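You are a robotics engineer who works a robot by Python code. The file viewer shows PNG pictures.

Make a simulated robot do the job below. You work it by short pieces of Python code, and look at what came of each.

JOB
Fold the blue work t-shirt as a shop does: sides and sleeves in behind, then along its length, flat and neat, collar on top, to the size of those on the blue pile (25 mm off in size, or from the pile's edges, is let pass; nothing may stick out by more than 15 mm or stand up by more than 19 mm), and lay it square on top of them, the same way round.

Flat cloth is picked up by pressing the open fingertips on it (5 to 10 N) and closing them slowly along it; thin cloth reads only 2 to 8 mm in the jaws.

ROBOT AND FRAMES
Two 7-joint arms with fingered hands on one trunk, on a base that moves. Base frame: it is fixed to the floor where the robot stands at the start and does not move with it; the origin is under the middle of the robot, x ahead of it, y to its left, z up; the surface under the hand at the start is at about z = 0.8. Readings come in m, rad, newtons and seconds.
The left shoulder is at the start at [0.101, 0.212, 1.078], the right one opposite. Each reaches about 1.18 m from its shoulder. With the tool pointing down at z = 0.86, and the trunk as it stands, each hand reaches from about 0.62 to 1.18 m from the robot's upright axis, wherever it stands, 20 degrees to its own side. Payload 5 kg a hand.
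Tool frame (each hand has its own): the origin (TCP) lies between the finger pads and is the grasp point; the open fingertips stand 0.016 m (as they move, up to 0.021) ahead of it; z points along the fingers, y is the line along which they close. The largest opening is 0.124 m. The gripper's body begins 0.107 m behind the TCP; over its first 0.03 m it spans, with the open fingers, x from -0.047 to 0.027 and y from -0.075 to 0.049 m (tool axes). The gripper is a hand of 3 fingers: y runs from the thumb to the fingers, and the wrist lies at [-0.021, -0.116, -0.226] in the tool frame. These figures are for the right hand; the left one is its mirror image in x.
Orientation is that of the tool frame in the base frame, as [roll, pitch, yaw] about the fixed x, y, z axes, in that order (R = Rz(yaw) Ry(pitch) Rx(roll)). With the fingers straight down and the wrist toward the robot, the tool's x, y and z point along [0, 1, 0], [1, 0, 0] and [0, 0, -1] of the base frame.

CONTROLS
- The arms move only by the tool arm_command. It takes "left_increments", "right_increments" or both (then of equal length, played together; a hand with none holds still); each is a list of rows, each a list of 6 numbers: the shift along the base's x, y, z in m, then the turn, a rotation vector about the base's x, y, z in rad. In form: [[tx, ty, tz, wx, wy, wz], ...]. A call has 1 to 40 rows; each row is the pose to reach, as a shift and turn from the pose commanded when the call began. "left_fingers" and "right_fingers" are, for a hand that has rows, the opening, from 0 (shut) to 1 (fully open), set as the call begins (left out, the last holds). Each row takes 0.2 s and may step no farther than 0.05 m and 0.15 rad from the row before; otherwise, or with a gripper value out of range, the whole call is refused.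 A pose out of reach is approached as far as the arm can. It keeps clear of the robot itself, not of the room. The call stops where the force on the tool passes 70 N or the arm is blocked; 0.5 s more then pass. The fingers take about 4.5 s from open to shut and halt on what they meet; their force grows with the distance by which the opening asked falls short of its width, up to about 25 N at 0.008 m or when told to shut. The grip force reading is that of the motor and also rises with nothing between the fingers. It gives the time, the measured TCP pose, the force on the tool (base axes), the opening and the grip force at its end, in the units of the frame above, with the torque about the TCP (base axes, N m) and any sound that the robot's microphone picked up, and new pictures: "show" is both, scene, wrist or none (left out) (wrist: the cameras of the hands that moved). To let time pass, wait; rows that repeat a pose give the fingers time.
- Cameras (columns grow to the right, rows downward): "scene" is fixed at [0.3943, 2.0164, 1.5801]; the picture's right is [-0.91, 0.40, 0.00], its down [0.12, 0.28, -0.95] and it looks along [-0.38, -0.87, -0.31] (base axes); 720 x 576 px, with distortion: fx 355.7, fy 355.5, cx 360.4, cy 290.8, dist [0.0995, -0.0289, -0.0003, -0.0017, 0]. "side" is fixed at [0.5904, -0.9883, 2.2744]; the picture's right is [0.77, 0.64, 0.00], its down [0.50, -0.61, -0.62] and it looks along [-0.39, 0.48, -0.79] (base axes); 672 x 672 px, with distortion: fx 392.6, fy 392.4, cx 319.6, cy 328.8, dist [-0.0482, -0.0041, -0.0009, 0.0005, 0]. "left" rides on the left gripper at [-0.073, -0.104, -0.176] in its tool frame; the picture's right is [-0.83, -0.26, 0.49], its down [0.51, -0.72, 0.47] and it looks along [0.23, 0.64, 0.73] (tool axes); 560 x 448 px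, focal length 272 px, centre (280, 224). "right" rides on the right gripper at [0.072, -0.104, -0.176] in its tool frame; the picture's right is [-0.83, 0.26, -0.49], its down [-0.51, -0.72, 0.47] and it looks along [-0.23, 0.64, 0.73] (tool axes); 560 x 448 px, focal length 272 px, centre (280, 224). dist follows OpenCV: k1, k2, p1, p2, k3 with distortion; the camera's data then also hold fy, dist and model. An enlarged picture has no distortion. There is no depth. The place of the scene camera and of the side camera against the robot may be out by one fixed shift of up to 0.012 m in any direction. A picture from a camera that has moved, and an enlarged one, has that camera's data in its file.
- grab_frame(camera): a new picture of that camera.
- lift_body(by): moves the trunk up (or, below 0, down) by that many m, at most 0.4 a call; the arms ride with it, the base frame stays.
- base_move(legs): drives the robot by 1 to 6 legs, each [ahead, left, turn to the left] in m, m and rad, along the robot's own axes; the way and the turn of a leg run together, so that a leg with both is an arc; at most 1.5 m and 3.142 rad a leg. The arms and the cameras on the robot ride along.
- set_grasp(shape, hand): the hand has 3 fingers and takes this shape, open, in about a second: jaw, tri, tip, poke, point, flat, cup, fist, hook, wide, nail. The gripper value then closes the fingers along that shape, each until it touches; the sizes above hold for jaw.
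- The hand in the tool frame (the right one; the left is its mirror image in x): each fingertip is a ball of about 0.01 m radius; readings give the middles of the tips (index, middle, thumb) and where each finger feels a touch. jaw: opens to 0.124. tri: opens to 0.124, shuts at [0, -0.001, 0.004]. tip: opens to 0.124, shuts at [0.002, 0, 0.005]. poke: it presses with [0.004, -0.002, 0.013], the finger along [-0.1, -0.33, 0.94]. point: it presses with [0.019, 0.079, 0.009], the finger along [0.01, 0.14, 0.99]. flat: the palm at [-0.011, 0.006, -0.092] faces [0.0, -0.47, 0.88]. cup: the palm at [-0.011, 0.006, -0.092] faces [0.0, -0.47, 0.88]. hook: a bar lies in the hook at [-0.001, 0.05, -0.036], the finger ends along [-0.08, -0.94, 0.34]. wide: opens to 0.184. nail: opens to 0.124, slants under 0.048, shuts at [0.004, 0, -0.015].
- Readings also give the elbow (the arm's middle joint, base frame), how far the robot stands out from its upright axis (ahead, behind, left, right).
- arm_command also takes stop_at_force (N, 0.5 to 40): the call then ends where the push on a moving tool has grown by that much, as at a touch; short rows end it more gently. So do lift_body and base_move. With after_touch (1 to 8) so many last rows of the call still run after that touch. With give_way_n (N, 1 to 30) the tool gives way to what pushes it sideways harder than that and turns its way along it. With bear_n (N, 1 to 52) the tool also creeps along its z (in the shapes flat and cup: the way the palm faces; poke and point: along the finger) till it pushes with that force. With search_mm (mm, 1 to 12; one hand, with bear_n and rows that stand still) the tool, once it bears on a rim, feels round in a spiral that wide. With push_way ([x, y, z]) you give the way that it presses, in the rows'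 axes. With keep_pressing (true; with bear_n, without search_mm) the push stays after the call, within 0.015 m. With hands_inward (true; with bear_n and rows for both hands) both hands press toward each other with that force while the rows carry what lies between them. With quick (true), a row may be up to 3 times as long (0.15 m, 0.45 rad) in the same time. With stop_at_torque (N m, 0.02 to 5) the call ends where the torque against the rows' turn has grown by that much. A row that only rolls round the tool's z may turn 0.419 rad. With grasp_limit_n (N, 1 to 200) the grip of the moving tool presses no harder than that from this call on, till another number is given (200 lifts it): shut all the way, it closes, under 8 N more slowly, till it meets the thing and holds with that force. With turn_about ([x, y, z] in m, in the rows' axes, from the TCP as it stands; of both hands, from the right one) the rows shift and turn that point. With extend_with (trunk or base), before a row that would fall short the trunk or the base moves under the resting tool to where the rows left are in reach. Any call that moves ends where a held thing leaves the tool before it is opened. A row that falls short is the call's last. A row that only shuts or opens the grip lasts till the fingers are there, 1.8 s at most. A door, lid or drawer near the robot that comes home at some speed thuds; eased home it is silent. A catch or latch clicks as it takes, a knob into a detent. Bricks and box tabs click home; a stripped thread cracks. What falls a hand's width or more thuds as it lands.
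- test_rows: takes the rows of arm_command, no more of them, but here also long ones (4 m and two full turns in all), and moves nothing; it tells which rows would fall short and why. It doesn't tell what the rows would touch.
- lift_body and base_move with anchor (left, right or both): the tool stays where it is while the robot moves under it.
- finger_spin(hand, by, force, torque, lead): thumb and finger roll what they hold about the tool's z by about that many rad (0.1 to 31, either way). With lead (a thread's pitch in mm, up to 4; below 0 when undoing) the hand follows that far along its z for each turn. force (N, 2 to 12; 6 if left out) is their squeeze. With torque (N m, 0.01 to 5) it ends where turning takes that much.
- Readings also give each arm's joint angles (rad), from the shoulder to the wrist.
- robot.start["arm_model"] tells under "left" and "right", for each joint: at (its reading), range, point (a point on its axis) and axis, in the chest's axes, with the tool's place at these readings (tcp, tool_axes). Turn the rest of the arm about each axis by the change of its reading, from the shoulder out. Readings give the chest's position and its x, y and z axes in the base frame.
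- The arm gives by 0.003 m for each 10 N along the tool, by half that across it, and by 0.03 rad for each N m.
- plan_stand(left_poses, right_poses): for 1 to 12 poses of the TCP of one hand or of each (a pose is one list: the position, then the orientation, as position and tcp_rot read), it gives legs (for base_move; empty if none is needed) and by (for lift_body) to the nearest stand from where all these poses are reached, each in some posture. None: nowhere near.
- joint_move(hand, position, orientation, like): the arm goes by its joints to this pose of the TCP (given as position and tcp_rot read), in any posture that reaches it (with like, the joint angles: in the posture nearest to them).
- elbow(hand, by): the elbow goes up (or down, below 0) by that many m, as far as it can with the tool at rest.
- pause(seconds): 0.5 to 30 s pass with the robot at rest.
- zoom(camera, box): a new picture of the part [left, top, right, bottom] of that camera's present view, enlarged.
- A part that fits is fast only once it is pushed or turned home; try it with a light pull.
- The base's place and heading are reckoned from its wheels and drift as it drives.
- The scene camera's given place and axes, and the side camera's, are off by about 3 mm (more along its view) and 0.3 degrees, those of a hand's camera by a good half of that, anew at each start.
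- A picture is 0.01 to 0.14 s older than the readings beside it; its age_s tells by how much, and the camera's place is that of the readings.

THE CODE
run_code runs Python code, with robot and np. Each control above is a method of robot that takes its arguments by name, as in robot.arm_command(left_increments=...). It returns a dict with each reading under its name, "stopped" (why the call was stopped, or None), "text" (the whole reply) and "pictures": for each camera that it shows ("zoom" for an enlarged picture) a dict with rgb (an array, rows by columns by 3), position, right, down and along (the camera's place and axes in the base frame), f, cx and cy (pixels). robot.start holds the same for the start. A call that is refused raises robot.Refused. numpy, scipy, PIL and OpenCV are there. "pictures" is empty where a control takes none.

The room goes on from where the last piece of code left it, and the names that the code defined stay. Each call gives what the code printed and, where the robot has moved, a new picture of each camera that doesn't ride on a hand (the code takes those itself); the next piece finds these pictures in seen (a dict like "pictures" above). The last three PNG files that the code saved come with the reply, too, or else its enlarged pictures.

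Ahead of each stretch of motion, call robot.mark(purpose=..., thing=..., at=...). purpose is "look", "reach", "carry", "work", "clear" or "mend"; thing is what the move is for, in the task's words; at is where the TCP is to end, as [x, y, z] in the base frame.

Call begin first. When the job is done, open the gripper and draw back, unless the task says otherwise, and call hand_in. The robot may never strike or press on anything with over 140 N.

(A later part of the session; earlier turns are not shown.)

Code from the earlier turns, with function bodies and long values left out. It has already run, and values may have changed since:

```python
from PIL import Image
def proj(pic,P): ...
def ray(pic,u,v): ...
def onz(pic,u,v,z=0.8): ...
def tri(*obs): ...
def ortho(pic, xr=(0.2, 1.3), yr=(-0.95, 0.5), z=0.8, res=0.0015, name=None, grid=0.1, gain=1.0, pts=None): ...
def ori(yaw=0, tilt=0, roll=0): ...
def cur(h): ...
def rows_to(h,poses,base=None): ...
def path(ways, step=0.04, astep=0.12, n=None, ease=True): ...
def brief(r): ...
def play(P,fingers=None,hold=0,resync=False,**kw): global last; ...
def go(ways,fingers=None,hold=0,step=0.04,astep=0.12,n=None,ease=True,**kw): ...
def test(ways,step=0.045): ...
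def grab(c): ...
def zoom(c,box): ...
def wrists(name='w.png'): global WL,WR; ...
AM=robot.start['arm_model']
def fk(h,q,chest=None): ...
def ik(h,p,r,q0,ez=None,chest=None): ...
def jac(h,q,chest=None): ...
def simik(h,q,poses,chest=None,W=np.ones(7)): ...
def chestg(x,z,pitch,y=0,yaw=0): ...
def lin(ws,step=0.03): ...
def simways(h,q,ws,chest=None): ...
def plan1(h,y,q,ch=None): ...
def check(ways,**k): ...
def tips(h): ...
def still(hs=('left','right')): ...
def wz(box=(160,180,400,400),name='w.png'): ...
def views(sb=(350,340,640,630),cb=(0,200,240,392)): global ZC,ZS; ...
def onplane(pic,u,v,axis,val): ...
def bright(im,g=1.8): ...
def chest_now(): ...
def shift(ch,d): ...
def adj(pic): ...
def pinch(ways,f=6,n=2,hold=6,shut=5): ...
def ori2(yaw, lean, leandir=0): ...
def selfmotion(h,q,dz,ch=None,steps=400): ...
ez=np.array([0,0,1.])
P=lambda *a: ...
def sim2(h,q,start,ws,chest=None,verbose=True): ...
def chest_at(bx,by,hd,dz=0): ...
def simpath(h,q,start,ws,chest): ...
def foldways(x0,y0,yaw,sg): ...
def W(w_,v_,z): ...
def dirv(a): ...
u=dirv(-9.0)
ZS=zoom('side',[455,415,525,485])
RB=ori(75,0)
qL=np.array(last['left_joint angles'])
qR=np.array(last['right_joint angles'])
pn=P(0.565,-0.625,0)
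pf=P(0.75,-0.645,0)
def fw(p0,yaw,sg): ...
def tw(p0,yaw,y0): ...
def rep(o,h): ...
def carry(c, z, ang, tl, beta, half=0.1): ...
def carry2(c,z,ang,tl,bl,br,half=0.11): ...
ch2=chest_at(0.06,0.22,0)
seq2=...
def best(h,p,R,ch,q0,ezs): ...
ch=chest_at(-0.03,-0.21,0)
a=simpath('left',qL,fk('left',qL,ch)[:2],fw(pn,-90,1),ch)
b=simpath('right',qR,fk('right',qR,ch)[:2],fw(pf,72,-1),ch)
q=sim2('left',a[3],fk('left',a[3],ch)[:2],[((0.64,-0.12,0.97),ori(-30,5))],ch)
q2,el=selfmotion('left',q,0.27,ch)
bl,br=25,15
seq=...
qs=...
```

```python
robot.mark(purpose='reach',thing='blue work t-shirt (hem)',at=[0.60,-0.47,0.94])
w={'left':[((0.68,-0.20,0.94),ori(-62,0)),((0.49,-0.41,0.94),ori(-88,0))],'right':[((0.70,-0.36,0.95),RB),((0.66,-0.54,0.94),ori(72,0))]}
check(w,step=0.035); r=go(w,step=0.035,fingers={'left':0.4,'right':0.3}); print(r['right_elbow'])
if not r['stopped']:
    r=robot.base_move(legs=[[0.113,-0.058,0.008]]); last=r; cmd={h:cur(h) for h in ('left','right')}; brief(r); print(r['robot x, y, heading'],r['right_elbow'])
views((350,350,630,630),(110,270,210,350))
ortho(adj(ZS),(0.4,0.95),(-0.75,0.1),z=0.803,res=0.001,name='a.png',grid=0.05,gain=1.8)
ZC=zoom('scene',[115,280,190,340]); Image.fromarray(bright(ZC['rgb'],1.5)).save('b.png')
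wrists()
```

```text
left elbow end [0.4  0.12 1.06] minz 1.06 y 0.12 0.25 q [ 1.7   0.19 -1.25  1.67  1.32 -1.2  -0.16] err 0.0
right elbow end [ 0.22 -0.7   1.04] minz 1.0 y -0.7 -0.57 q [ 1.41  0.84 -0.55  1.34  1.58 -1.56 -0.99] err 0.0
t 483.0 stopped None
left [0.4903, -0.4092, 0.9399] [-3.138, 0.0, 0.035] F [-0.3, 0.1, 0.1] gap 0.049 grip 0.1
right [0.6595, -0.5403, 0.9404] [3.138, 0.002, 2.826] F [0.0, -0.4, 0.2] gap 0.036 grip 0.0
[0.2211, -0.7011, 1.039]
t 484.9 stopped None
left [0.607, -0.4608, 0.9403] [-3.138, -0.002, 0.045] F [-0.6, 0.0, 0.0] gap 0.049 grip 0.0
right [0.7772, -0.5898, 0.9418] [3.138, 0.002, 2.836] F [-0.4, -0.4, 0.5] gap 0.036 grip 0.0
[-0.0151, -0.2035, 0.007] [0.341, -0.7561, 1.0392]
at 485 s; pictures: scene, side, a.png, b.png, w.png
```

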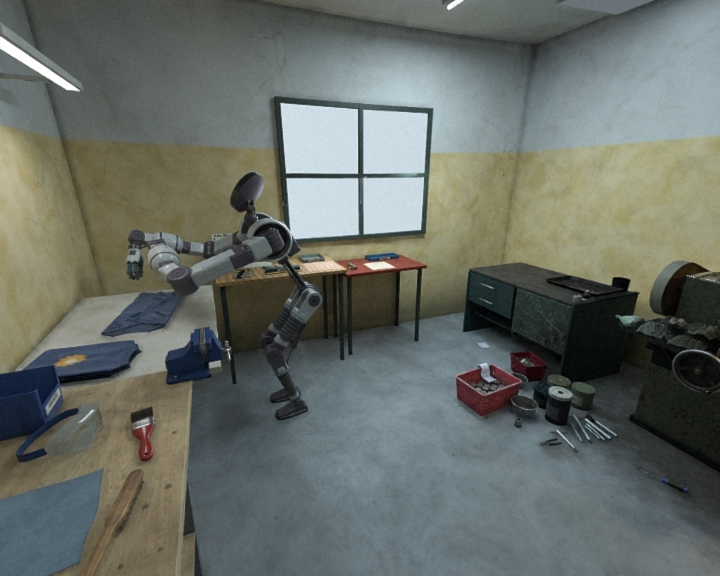

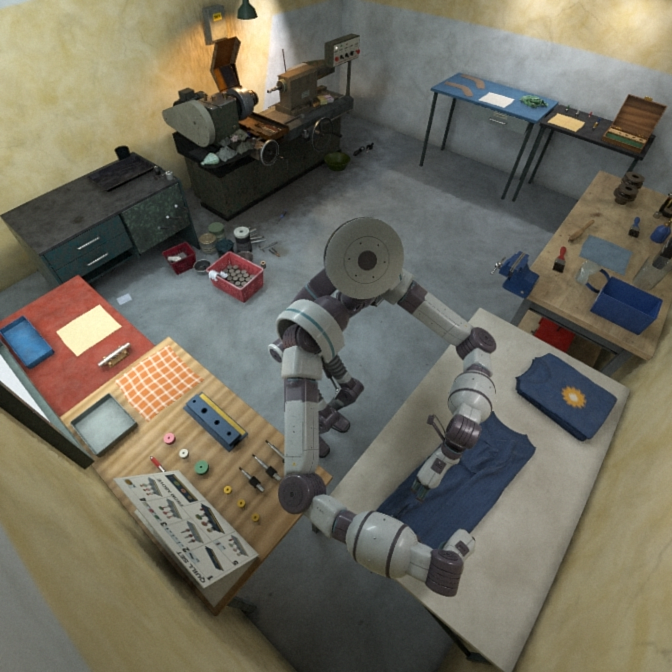

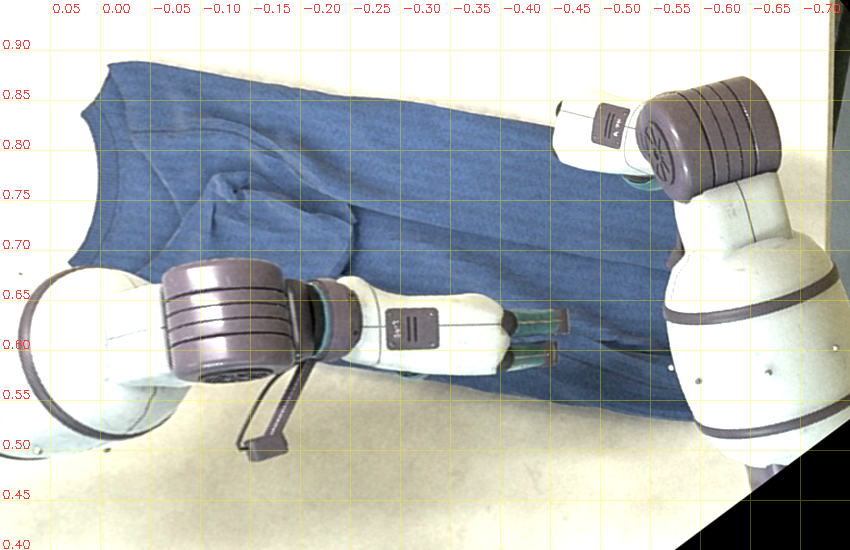

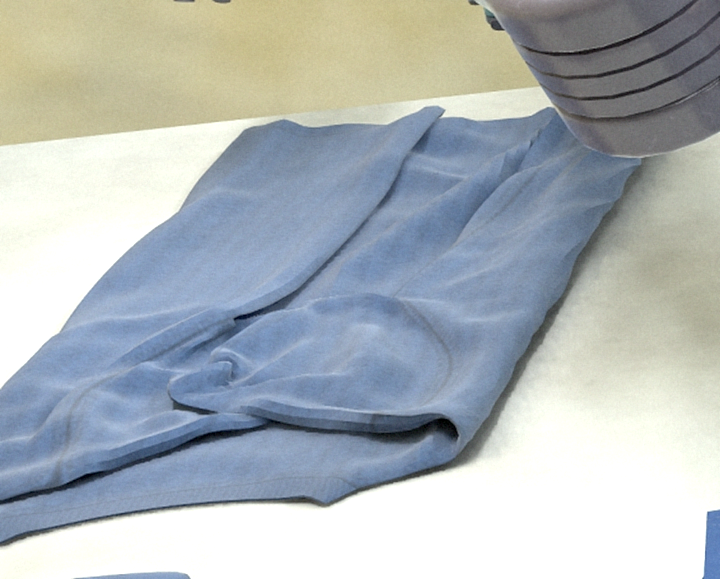

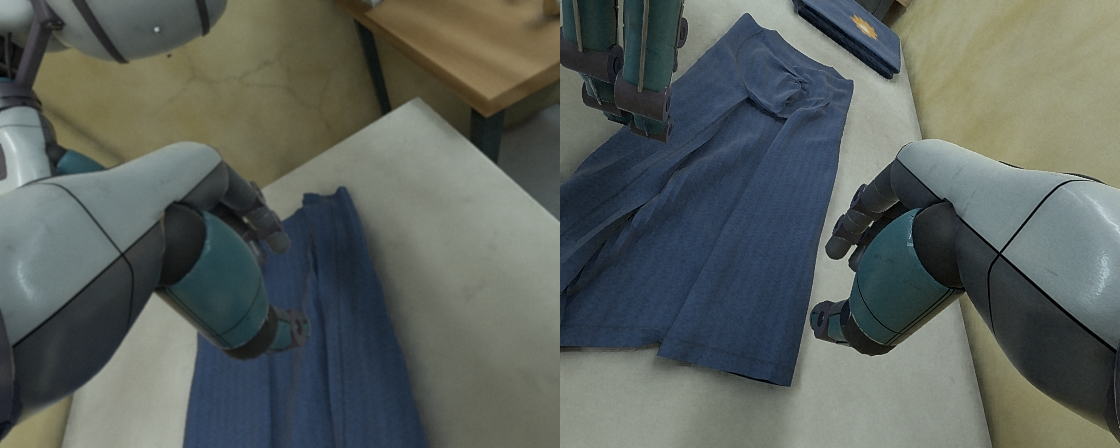

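```python
print('far corner',onz(WR,231,386,0.806).round(3),'flap corner',onz(WR,97,356,0.806).round(3),'(fixed cams: 0.794,-0.652 / 0.669,-0.632)')
robot.mark(purpose='work',thing='blue work t-shirt (near hem corner)',at=[0.615,-0.58,0.828])
RS=ori(-93,0)
w={'left':[((0.548,-0.56,0.885),RS),((0.548,-0.572,0.832),RS)]}
print(check(w,step=0.03)); r=go(w,step=0.03)
z=cmd['left'][0][2]+(0.8285-r['left_position'][2])
r=go({'left':[((0.565,-0.574,z),RS),((0.612,-0.58,z-0.002),RS)]},step=0.008)
wrists()
ZR=zoom('right',[0,150,200,400]); Image.fromarray(bright(ZR['rgb'],1.9)).save('a.png')
ZL=zoom('left',[220,170,420,370]); Image.fromarray(bright(ZL['rgb'],1.9)).save('b.png')
```

```text
far corner [ 0.795 -0.656  0.806] flap corner [ 0.667 -0.635  0.806] (fixed cams: 0.794,-0.652 / 0.669,-0.632)
left elbow end [ 0.49 -0.03  1.01] minz 1.01 y -0.03 0.06 q [ 1.59 -0.01 -1.38  1.52  1.2  -1.09 -0.21] err 0.0
True
t 487.1 stopped None
left [0.5483, -0.5726, 0.8316] [-3.141, 0.0, -0.049] F [-0.5, 0.3, 0.1] gap 0.049 grip 0.0
right [0.778, -0.59, 0.9412] [3.138, 0.002, 2.836] F [-0.1, -0.7, 0.3] gap 0.036 grip 0.1
t 490.0 stopped None
left [0.6124, -0.5804, 0.8273] [-3.141, 0.0, -0.049] F [-0.5, 0.4, -0.2] gap 0.049 grip 0.1
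right [0.7779, -0.59, 0.9412] [3.138, 0.002, 2.836] F [-0.5, -0.7, 0.5] gap 0.036 grip 0.1
at 490 s; pictures: scene, side, w.png, a.png, b.png
```

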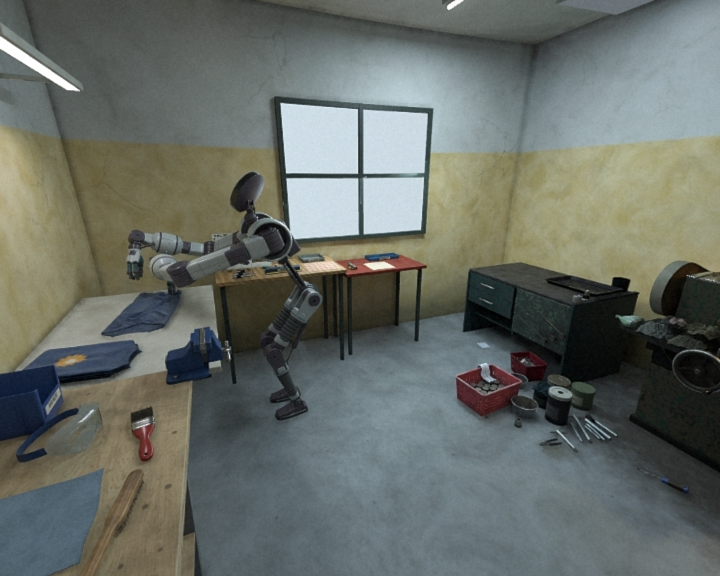

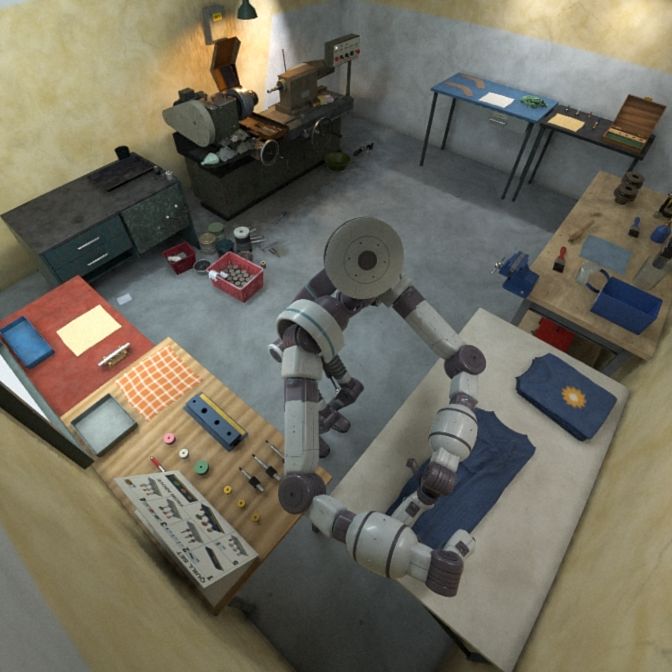

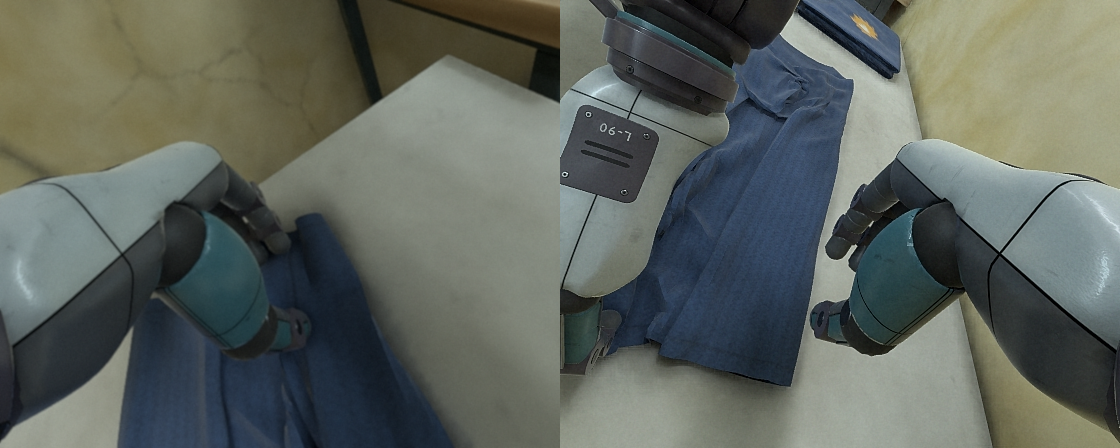

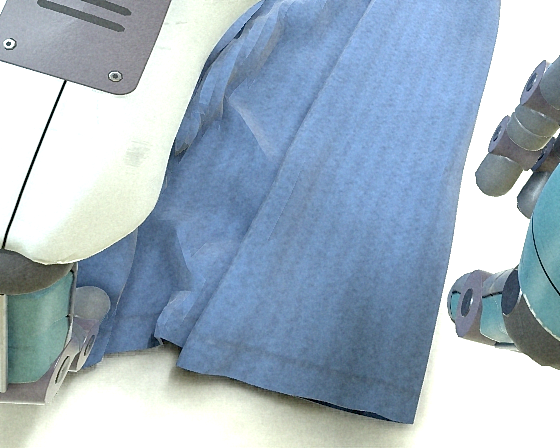

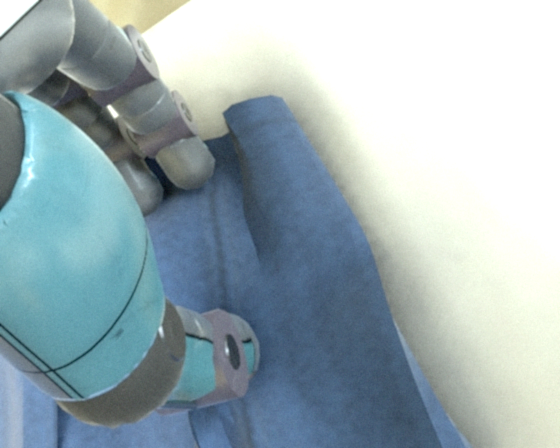

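```python
robot.mark(purpose='mend',thing='blue work t-shirt (near hem corner)',at=[0.575,-0.577,0.819])
cmd['left']=cur('left')
r=play(still(['left']),hold=5,bear_n=5,resync=True); p=cmd['left'][0]
r=go({'left':[(p-u*0.038,RS)]},n=8,bear_n=5,resync=True)
robot.mark(purpose='reach',thing='blue work t-shirt (hem)',at=[0.585,-0.60,0.89])
p=cmd['left'][0]
r=go({'left':[(p+ez*0.04,RS),((0.60,-0.59,0.90),RS)]},step=0.025,fingers=0.44)
wrists()
ZR=zoom('right',[0,150,200,400]); Image.fromarray(bright(ZR['rgb'],1.9)).save('a.png')
ZL=zoom('left',[240,200,440,400]); Image.fromarray(bright(ZL['rgb'],1.9)).save('b.png')
```

```text
t 491.6 stopped None
left [0.6125, -0.5806, 0.8195] [3.14, -0.002, -0.049] F [-0.2, 0.2, 3.6] gap 0.05 grip 0.1
right [0.7778, -0.5899, 0.9413] [3.138, 0.002, 2.836] F [-0.3, -0.7, 0.8] gap 0.036 grip 0.2
t 493.9 stopped None
left [0.5755, -0.5744, 0.8191] [3.14, 0.001, -0.056] F [1.2, -0.1, 4.9] gap 0.0508 grip 0.1
right [0.7778, -0.5899, 0.9412] [3.138, 0.002, 2.836] F [-0.3, -0.6, 0.8] gap 0.036 grip 0.0
t 496.4 stopped None
left [0.5995, -0.5903, 0.8983] [-3.14, 0.005, -0.056] F [-0.4, 0.3, -0.1] gap 0.054 grip 0.0
right [0.7781, -0.59, 0.9411] [3.138, 0.002, 2.836] F [-0.5, -0.6, 0.6] gap 0.036 grip 0.0
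at 496 s; pictures: scene, side, w.png, a.png, b.png
```

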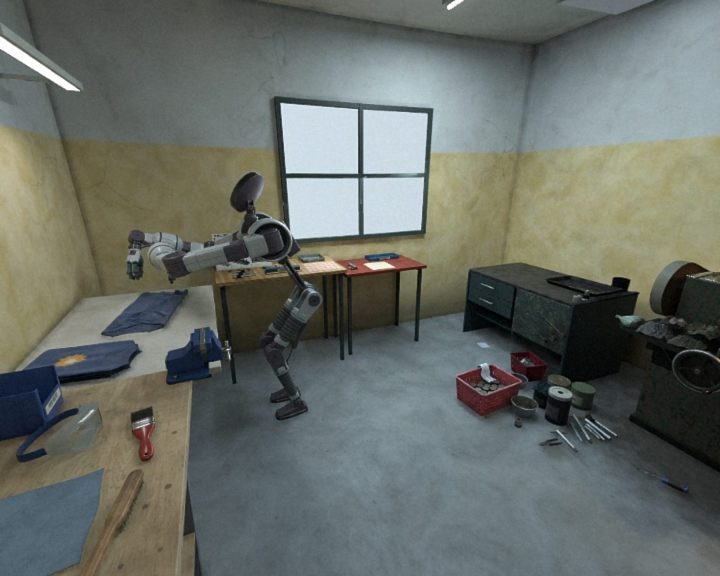

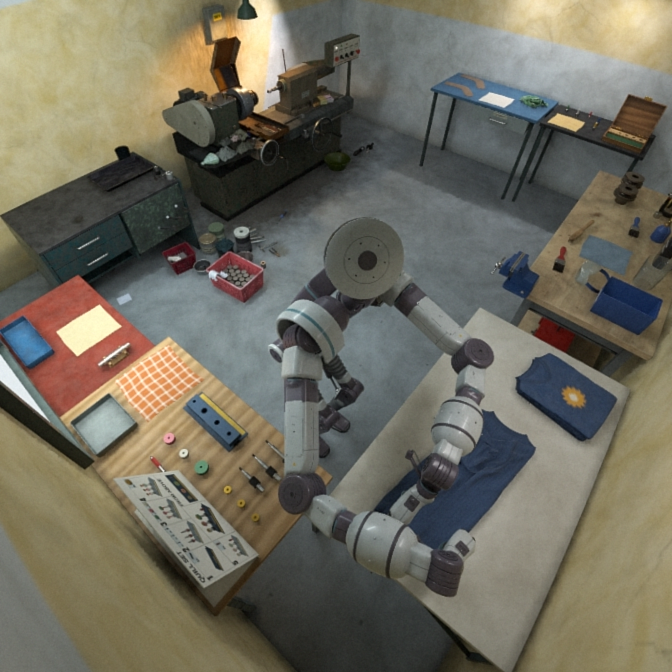

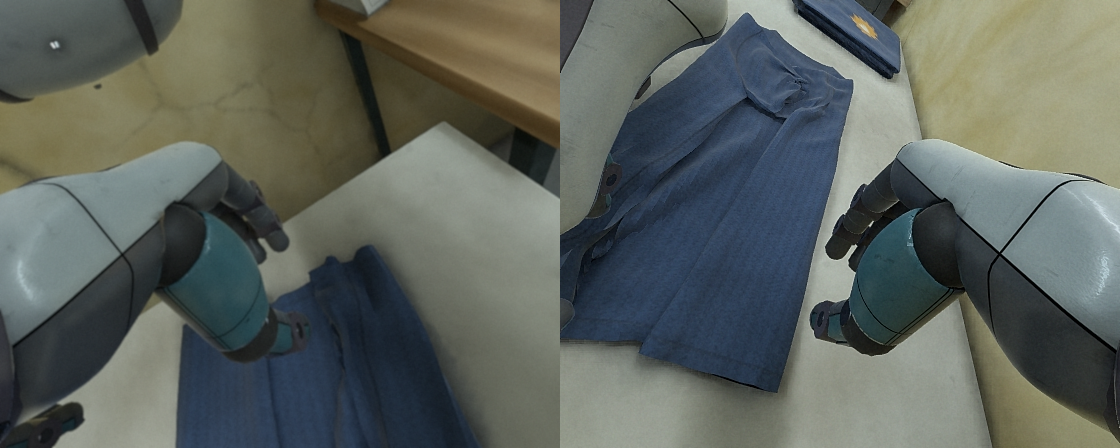

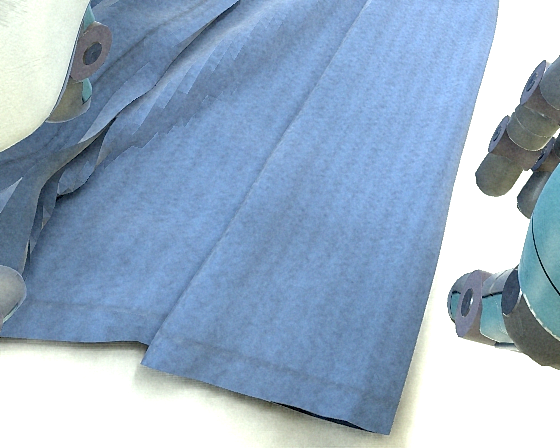

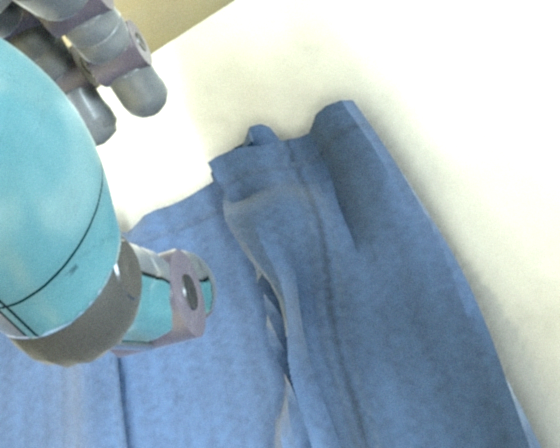

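```python
ortho(WL,(0.46,0.70),(-0.69,-0.45),z=0.812,res=0.0004,name='a.png',grid=0.02,gain=2.4)
ortho(WR,(0.60,0.84),(-0.69,-0.45),z=0.806,res=0.0004,name='c.png',grid=0.02,gain=2.2)
ZC=zoom('scene',[150,280,195,314]); Image.fromarray(bright(ZC['rgb'],1.6)).save('b.png')
```

```text
at 496 s; pictures: a.png, c.png, b.png
```

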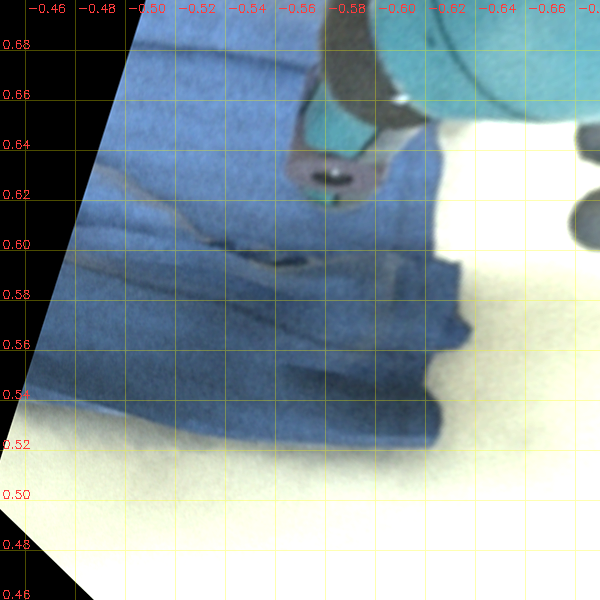

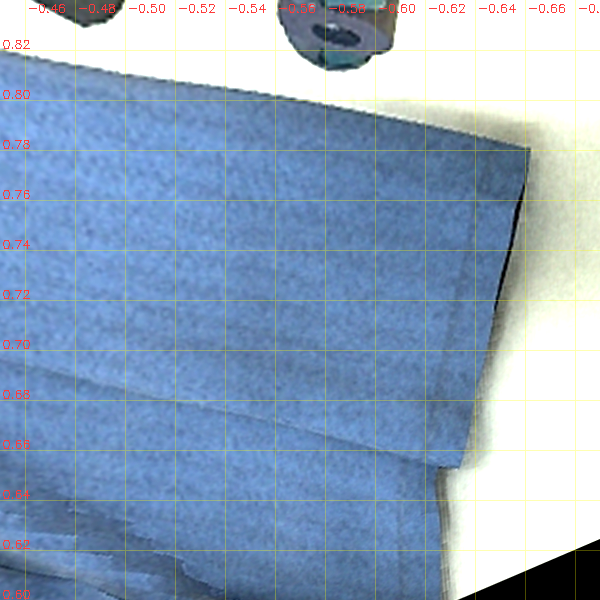

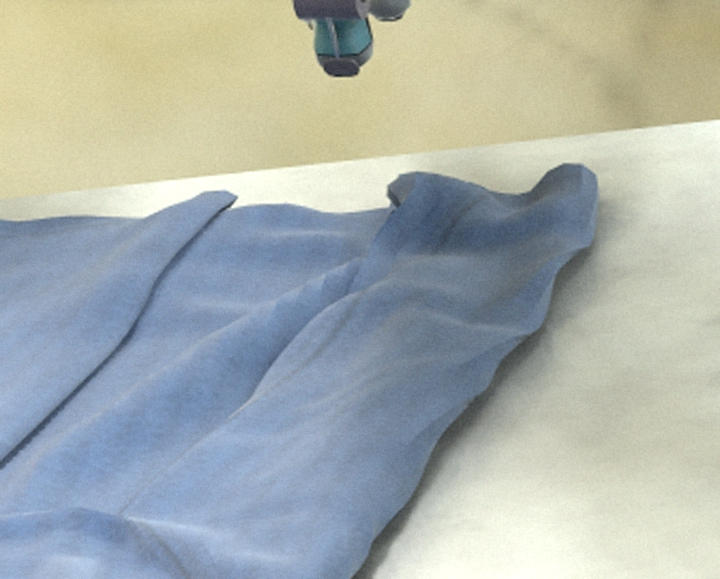

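```python
robot.mark(purpose='reach',thing='blue work t-shirt (hem)',at=[0.556,-0.624,0.818])
RL=ori(-94,0); RR=ori(74,0)
pl=P(0.556,-0.623,0.824); pr=P(0.747,-0.641,0.822)
w={'left':[(pl+ez*0.05,RL),(pl+ez*0.012,RL)],'right':[(pr+ez*0.05,RR),(pr+ez*0.012,RR)]}
if check(w,step=0.025):
    r=go(w,step=0.025,fingers={'left':0.29,'right':0.26})
    print(tips('left').round(3),tips('right').round(3),r['right_elbow'])
    ZL=zoom('left',[220,170,420,370]); ZR=zoom('right',[140,170,340,370]); Image.fromarray(np.hstack([bright(ZL['rgb'],1.9),bright(ZR['rgb'],1.9)])).save('c.png')
```

```text
left elbow end [ 0.51 -0.07  1.09] minz 1.09 y -0.07 -0.05 q [ 1.79 -0.11 -1.58  1.37  1.41 -0.9  -0.2 ] err 0.0
right elbow end [ 0.3  -0.77  1.01] minz 1.01 y -0.78 -0.76 q [ 1.24  0.89 -0.52  1.3   1.61 -1.48 -1.17] err 0.0
at 496 s; pictures: none, as the robot has not moved
```

```python
r=robot.elbow(hand='right',by=0.06); last=r; brief(r); print(r['right_elbow'],r['right_joint angles'])
if check(w,step=0.025):
    r=go(w,step=0.025,fingers={'left':0.29,'right':0.26})
    print(tips('left').round(3),tips('right').round(3),r['right_elbow'])
    ZL=zoom('left',[220,170,420,370]); ZR=zoom('right',[140,170,340,370]); Image.fromarray(np.hstack([bright(ZL['rgb'],1.9),bright(ZR['rgb'],1.9)])).save('c.png')
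```

```text
t 497.6 stopped None
left [0.5995, -0.5904, 0.8981] [-3.14, 0.005, -0.056] F [-0.3, 0.2, 0.0] gap 0.054 grip 0.0
right [0.7781, -0.5902, 0.9409] [3.138, 0.002, 2.836] F [-0.2, -0.7, 0.4] gap 0.036 grip 0.0
[0.3332, -0.786, 1.094] [1.557, 0.956, -0.864, 1.349, 1.768, -1.403, -1.0]
left elbow end [ 0.51 -0.07  1.09] minz 1.09 y -0.07 -0.05 q [ 1.79 -0.11 -1.58  1.38  1.41 -0.9  -0.2 ] err 0.0
right elbow end [ 0.29 -0.8   1.06] minz 1.06 y -0.81 -0.79 q [ 1.4   1.01 -0.86  1.3   1.81 -1.32 -1.19] err 0.0
t 499.6 stopped None
left [0.5559, -0.6232, 0.8341] [-3.138, 0.005, -0.072] F [-0.2, 0.4, 0.0] gap 0.0338 grip 0.2
right [0.7473, -0.6417, 0.8333] [-3.138, 0.002, 2.864] F [-0.1, -0.2, 0.5] gap 0.0306 grip 0.1
[[ 0.544 -0.649  0.829]
 [ 0.569 -0.651  0.829]
 [ 0.558 -0.595  0.831]] [[ 0.747 -0.614  0.828]
 [ 0.77  -0.62   0.829]
 [ 0.74  -0.668  0.83 ]] [0.2948, -0.8009, 1.0639]
at 500 s; pictures: scene, side, c.png
```

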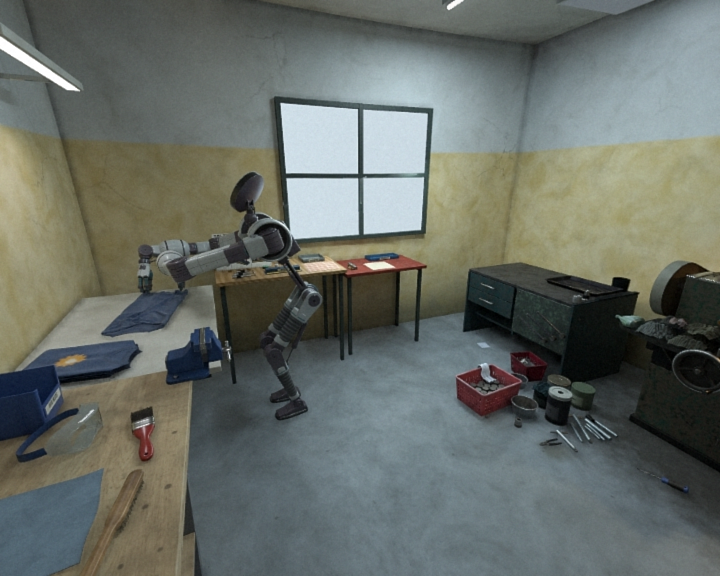

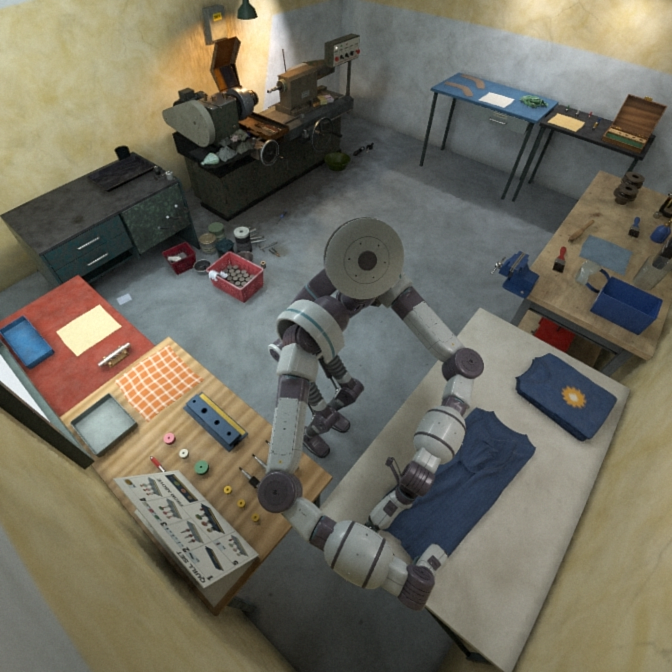

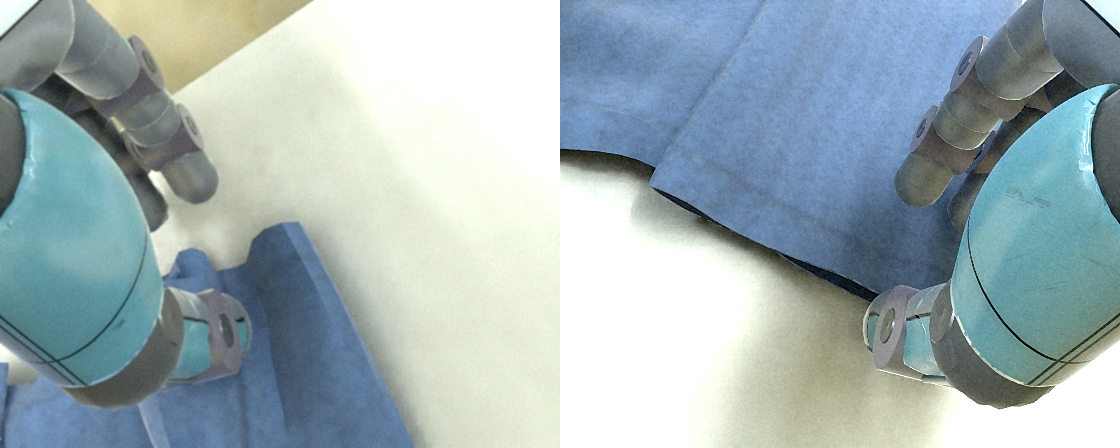

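```python
pl=P(0.556,-0.618,0.822)
r=play(path({'left':[(pl,RL)],'right':[(pr-ez*0.002,RR)]},n=2),hold=5,bear_n=6,resync=True,grasp_limit_n=15)
if min(r[h+'_contact_force'][2] for h in ('left','right'))<3.5: r=play(still(),hold=3,bear_n=6,resync=True)
r=play(still(),fingers=0.0,hold=5,bear_n=6,resync=True)
print(r['left_fingertips'],r['right_fingertips'])
L0=np.r_[cmd['left'][0][:2],0]; R0_=np.r_[cmd['right'][0][:2],0]
dv=P(0.096,0.595,0); dv/=np.linalg.norm(dv)
def hemway(adv,z,lean):
    return (L0+dv*adv+ez*z,ori2(-94,-lean,81)),(R0_+dv*adv+ez*z,ori2(74,-lean,81))
pts=[hemway(0.012,0.86,0),hemway(0.09,0.975,3),hemway(0.20,1.06,8),hemway(0.30,1.095,12)]
w={'left':[p[0] for p in pts],'right':[p[1] for p in pts]}
robot.mark(purpose='work',thing='blue work t-shirt (fold along its length)',at=[float(x) for x in pts[-1][1][0]])
if check(w,step=0.025): r=go(w,step=0.025,hold=1)
views((350,350,630,630),(90,220,230,350))
wrists()
```

```text
t 501.6 stopped None
left [0.5557, -0.6177, 0.8163] [-3.135, 0.003, -0.072] F [0.5, -0.9, 6.9] gap 0.0346 grip 0.1
right [0.7478, -0.6408, 0.8159] [3.14, 0.004, 2.862] F [0.6, -1.3, 5.5] gap 0.032 grip 0.0
t 505.2 stopped None
left [0.5557, -0.6173, 0.8158] [-3.136, 0.003, -0.071] F [-0.2, 1.2, 5.5] gap 0.0 grip 15.0
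right [0.7481, -0.6398, 0.8164] [3.141, 0.004, 2.864] F [-1.0, 0.8, 7.2] gap 0.0 grip 14.8
[[-0.0085, 0.0063, 0.0055], [0.0147, 0.0037, 0.0046], [-0.0005, -0.0123, 0.0027]] [[0.0076, 0.008, 0.0052], [-0.0153, 0.0057, 0.004], [-0.0021, -0.009, 0.0042]]
left elbow end [0.48 0.23 1.16] minz 1.08 y -0.07 0.23 q [ 1.9   0.53 -1.2   1.85  1.83 -1.09 -0.39] err 0.0
right elbow end [ 0.47 -0.66  1.16] minz 1.06 y -0.8 -0.66 q [ 1.89  0.61 -1.    1.43  1.55 -1.61 -0.52] err 0.0
t 510.2 stopped None
left [0.6028, -0.3221, 1.0922] [2.934, 0.022, -0.066] F [-0.5, -0.2, 0.0] gap 0.0 grip 15.3
right [0.7956, -0.3451, 1.0914] [-2.934, 0.022, 2.862] F [0.0, -0.4, -0.2] gap 0.0 grip 14.9
at 511 s; pictures: scene, side, a.png, b.png, w.png
```

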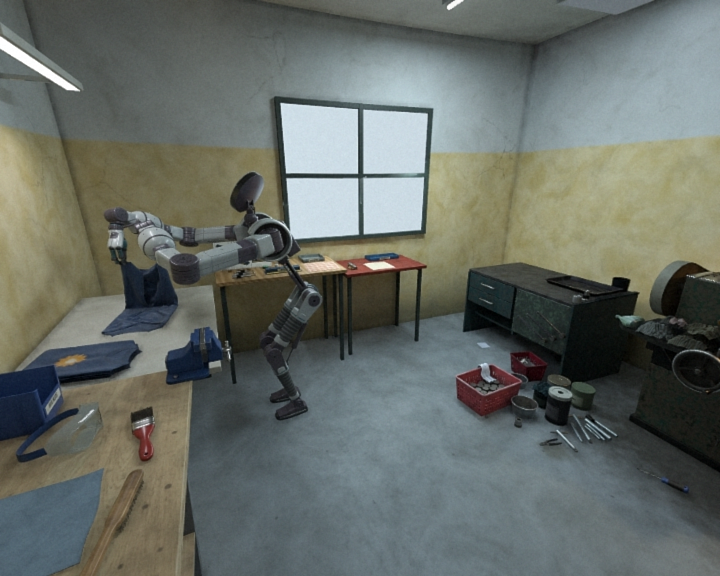

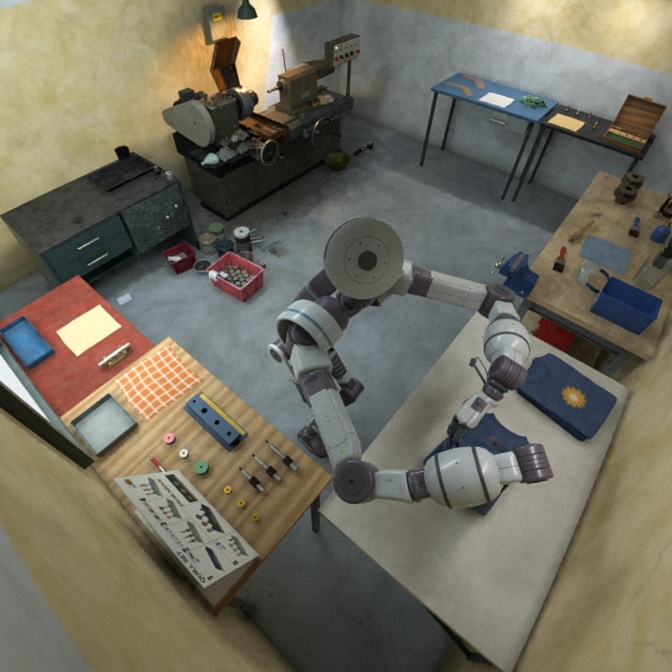

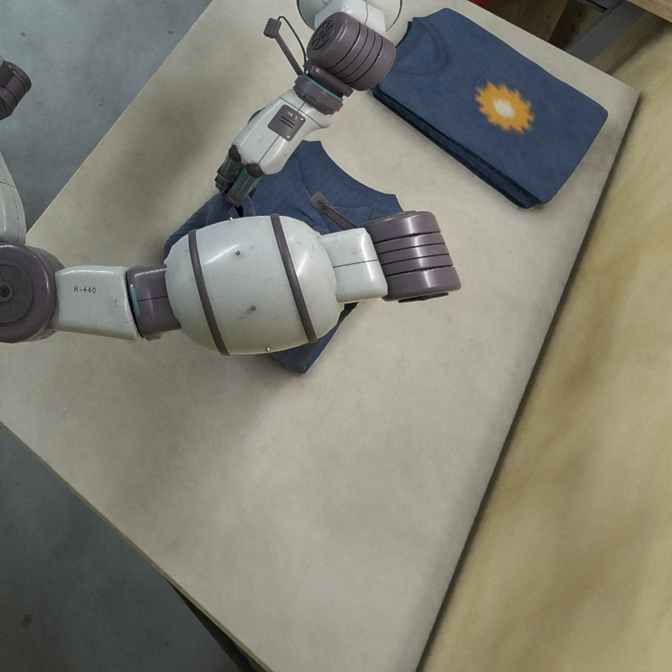

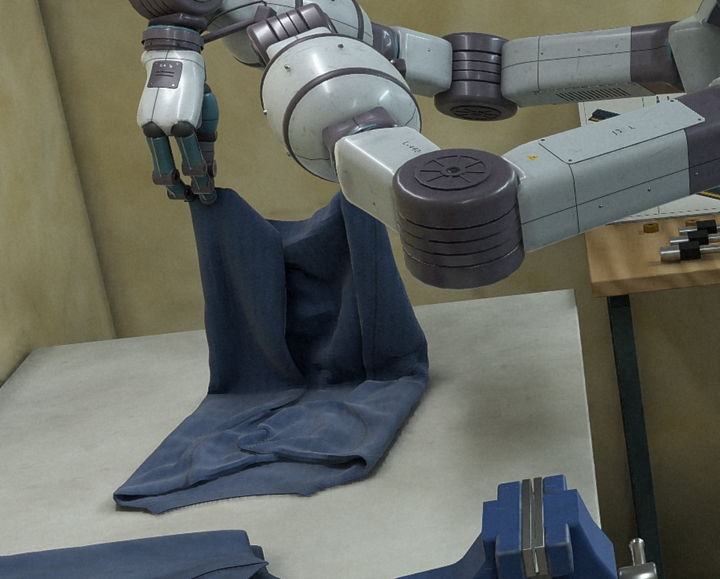

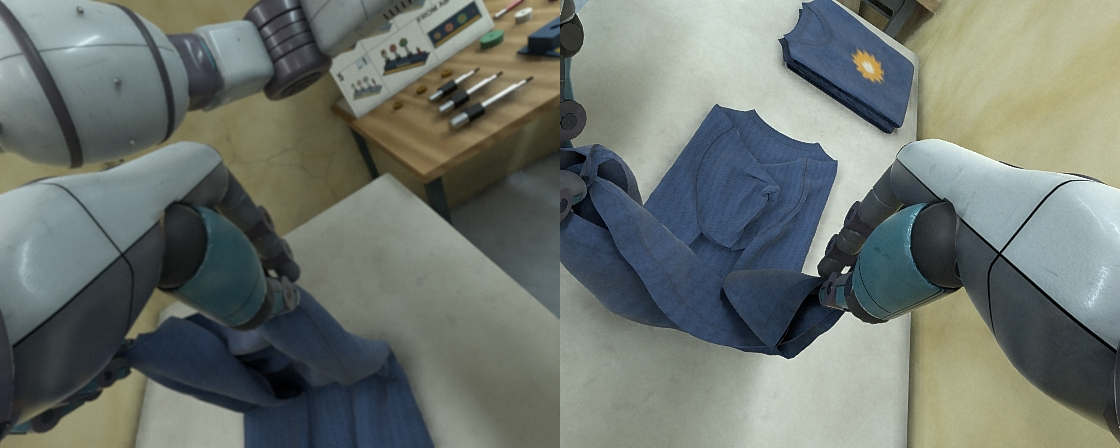

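```python
ZR=zoom('right',[0,120,320,380]); Image.fromarray(bright(ZR['rgb'],1.9)).save('a.png')
ZC=zoom('scene',[105,250,195,325]); Image.fromarray(bright(ZC['rgb'],2.0)).save('b.png')
ZL=zoom('left',[110,240,430,448]); Image.fromarray(bright(ZL['rgb'],2.2)).save('c.png')
```

```text
at 511 s; pictures: a.png, b.png, c.png
```

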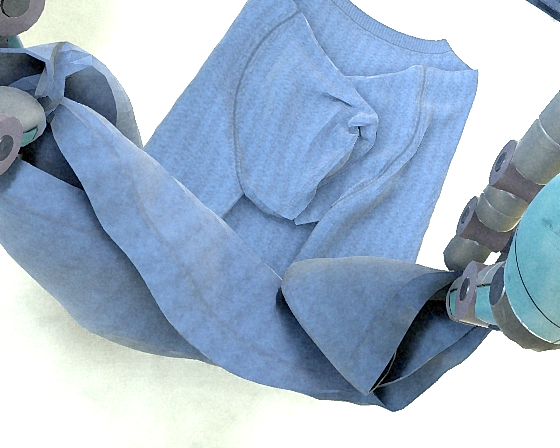

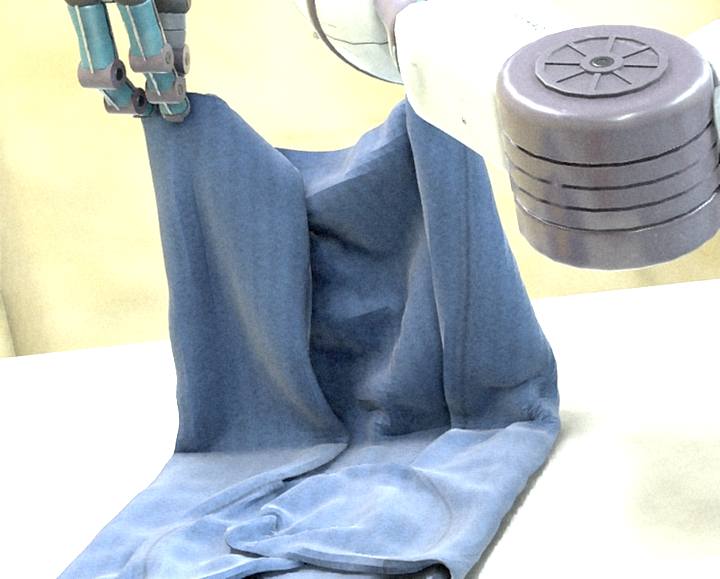

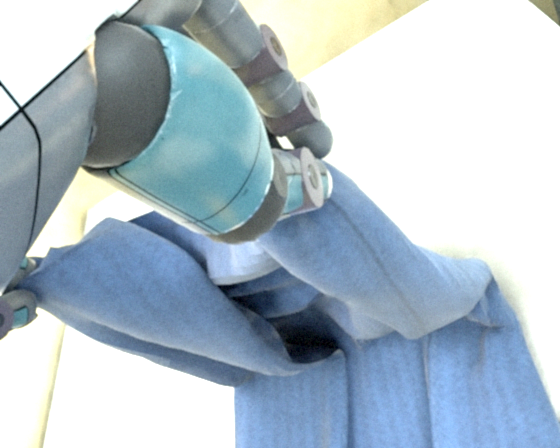

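```python
du=P(dv[1],-dv[0],0)
def hemway(adv,z,lean,sp=0):
    return (L0+dv*adv+ez*z-du*sp,ori2(-94,-lean,81)),(R0_+dv*adv+ez*z+du*sp,ori2(74,-lean,81))
pts=[hemway(0.34,1.095,14,0.025)]
w={'left':[p[0] for p in pts],'right':[p[1] for p in pts]}
robot.mark(purpose='work',thing='blue work t-shirt (fold along its length)',at=[float(x) for x in pts[-1][1][0]])
if check(w,step=0.015): r=go(w,step=0.015,hold=1)
ZR=zoom('right',[0,80,340,400]); Image.fromarray(bright(ZR['rgb'],1.9)).save('a.png')
ZC=zoom('scene',[100,250,195,338]); Image.fromarray(bright(ZC['rgb'],1.8)).save('b.png')
ZS=zoom('side',[400,380,560,540]); Image.fromarray(bright(ZS['rgb'],1.6)).save('c.png')
```

```text
left elbow end [0.45 0.27 1.15] minz 1.15 y 0.23 0.27 q [ 1.85  0.64 -1.16  1.94  1.87 -1.08 -0.42] err 0.0
right elbow end [ 0.49 -0.61  1.18] minz 1.16 y -0.65 -0.61 q [ 1.93  0.5  -1.04  1.31  1.5  -1.62 -0.53] err 0.0
t 512.3 stopped None
left [0.5847, -0.279, 1.0921] [2.899, 0.022, -0.07] F [-0.6, -0.2, -0.3] gap 0.0 grip 14.9
right [0.8266, -0.3101, 1.0908] [-2.905, 0.027, 2.862] F [-0.4, -0.6, 0.0] gap 0.0 grip 14.6
at 513 s; pictures: scene, side, a.png, b.png, c.png
```

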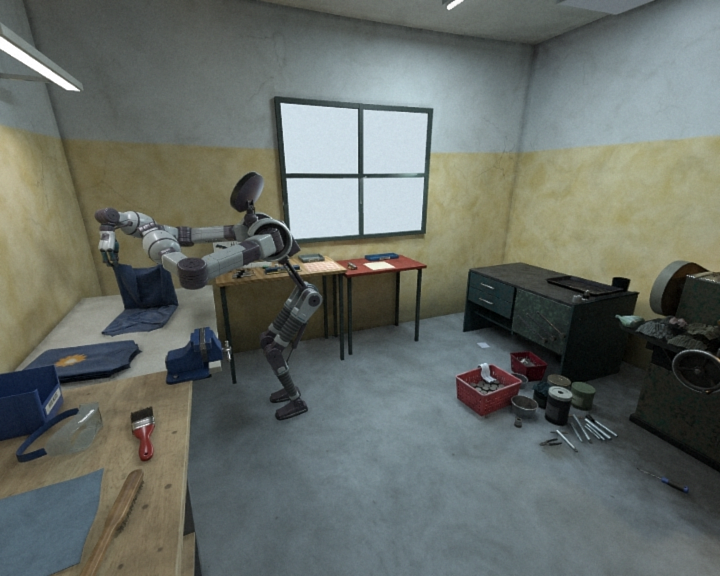

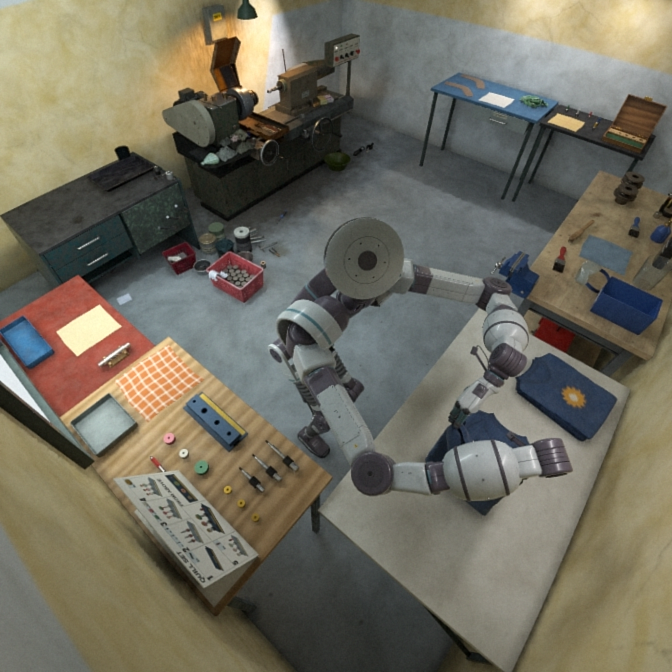

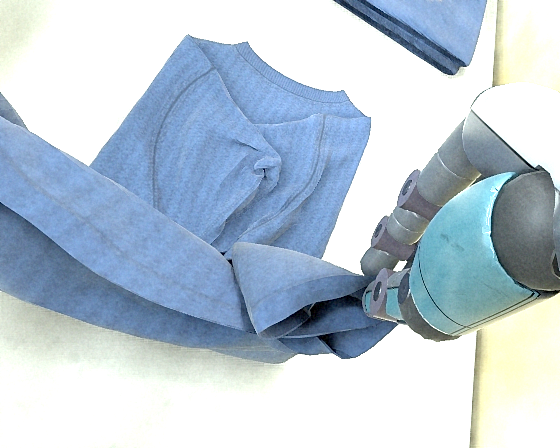

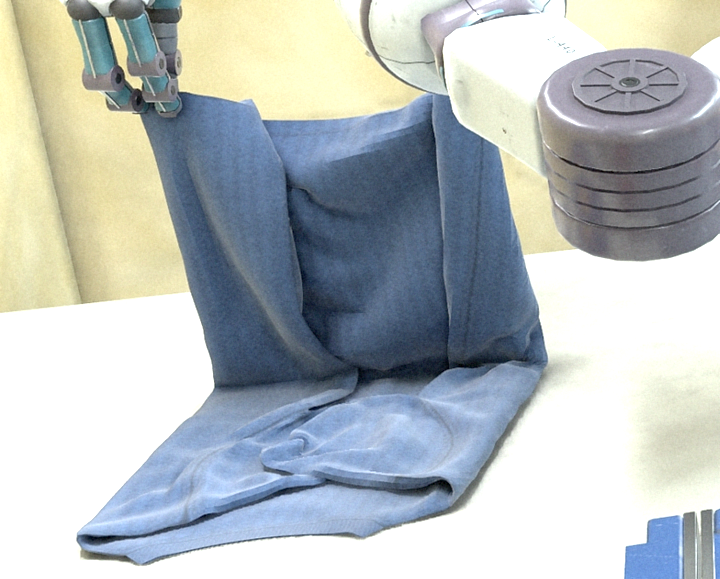

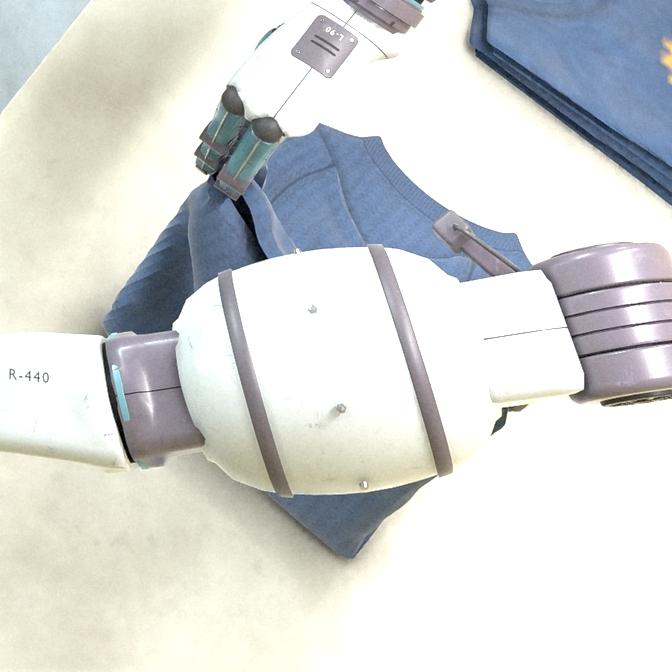

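```python
pts=[hemway(0.42,1.035,18,0.025),hemway(0.505,0.955,24,0.02),hemway(0.585,0.868,30,0.012)]
w={'left':[p[0] for p in pts],'right':[p[1] for p in pts]}
robot.mark(purpose='work',thing='blue work t-shirt (fold along its length)',at=[float(x) for x in pts[-1][1][0]])
if check(w,step=0.02): r=go(w,step=0.02,hold=1)
print(r['left_elbow'],r['right_elbow'])
ZS=zoom('side',[410,370,570,530]); ortho(adj(ZS),(0.48,0.95),(-0.45,0.1),z=0.815,res=0.0007,name='a.png',grid=0.05,gain=1.8)
ZC=zoom('scene',[96,275,190,345]); Image.fromarray(bright(ZC['rgb'],1.6)).save('b.png')
wrists()
```

```text
left elbow end [0.29 0.38 1.03] minz 1.03 y 0.28 0.38 q [ 1.31  0.94 -0.96  1.65  2.28 -1.14 -1.34] err 0.0
right elbow end [ 0.53 -0.34  1.13] minz 1.13 y -0.61 -0.34 q [ 1.85 -0.07 -1.31  0.75  1.23 -1.45 -0.52] err 0.0
t 517.5 stopped None
left [0.6368, -0.0387, 0.865] [2.617, 0.044, -0.079] F [-1.0, -0.7, 0.5] gap 0.0 grip 15.3
right [0.8532, -0.0657, 0.864] [-2.626, 0.061, 2.872] F [-0.2, -0.6, 0.2] gap 0.0 grip 15.0
[0.292, 0.3832, 1.0269] [0.5279, -0.348, 1.134]
at 518 s; pictures: scene, side, a.png, b.png, w.png
```

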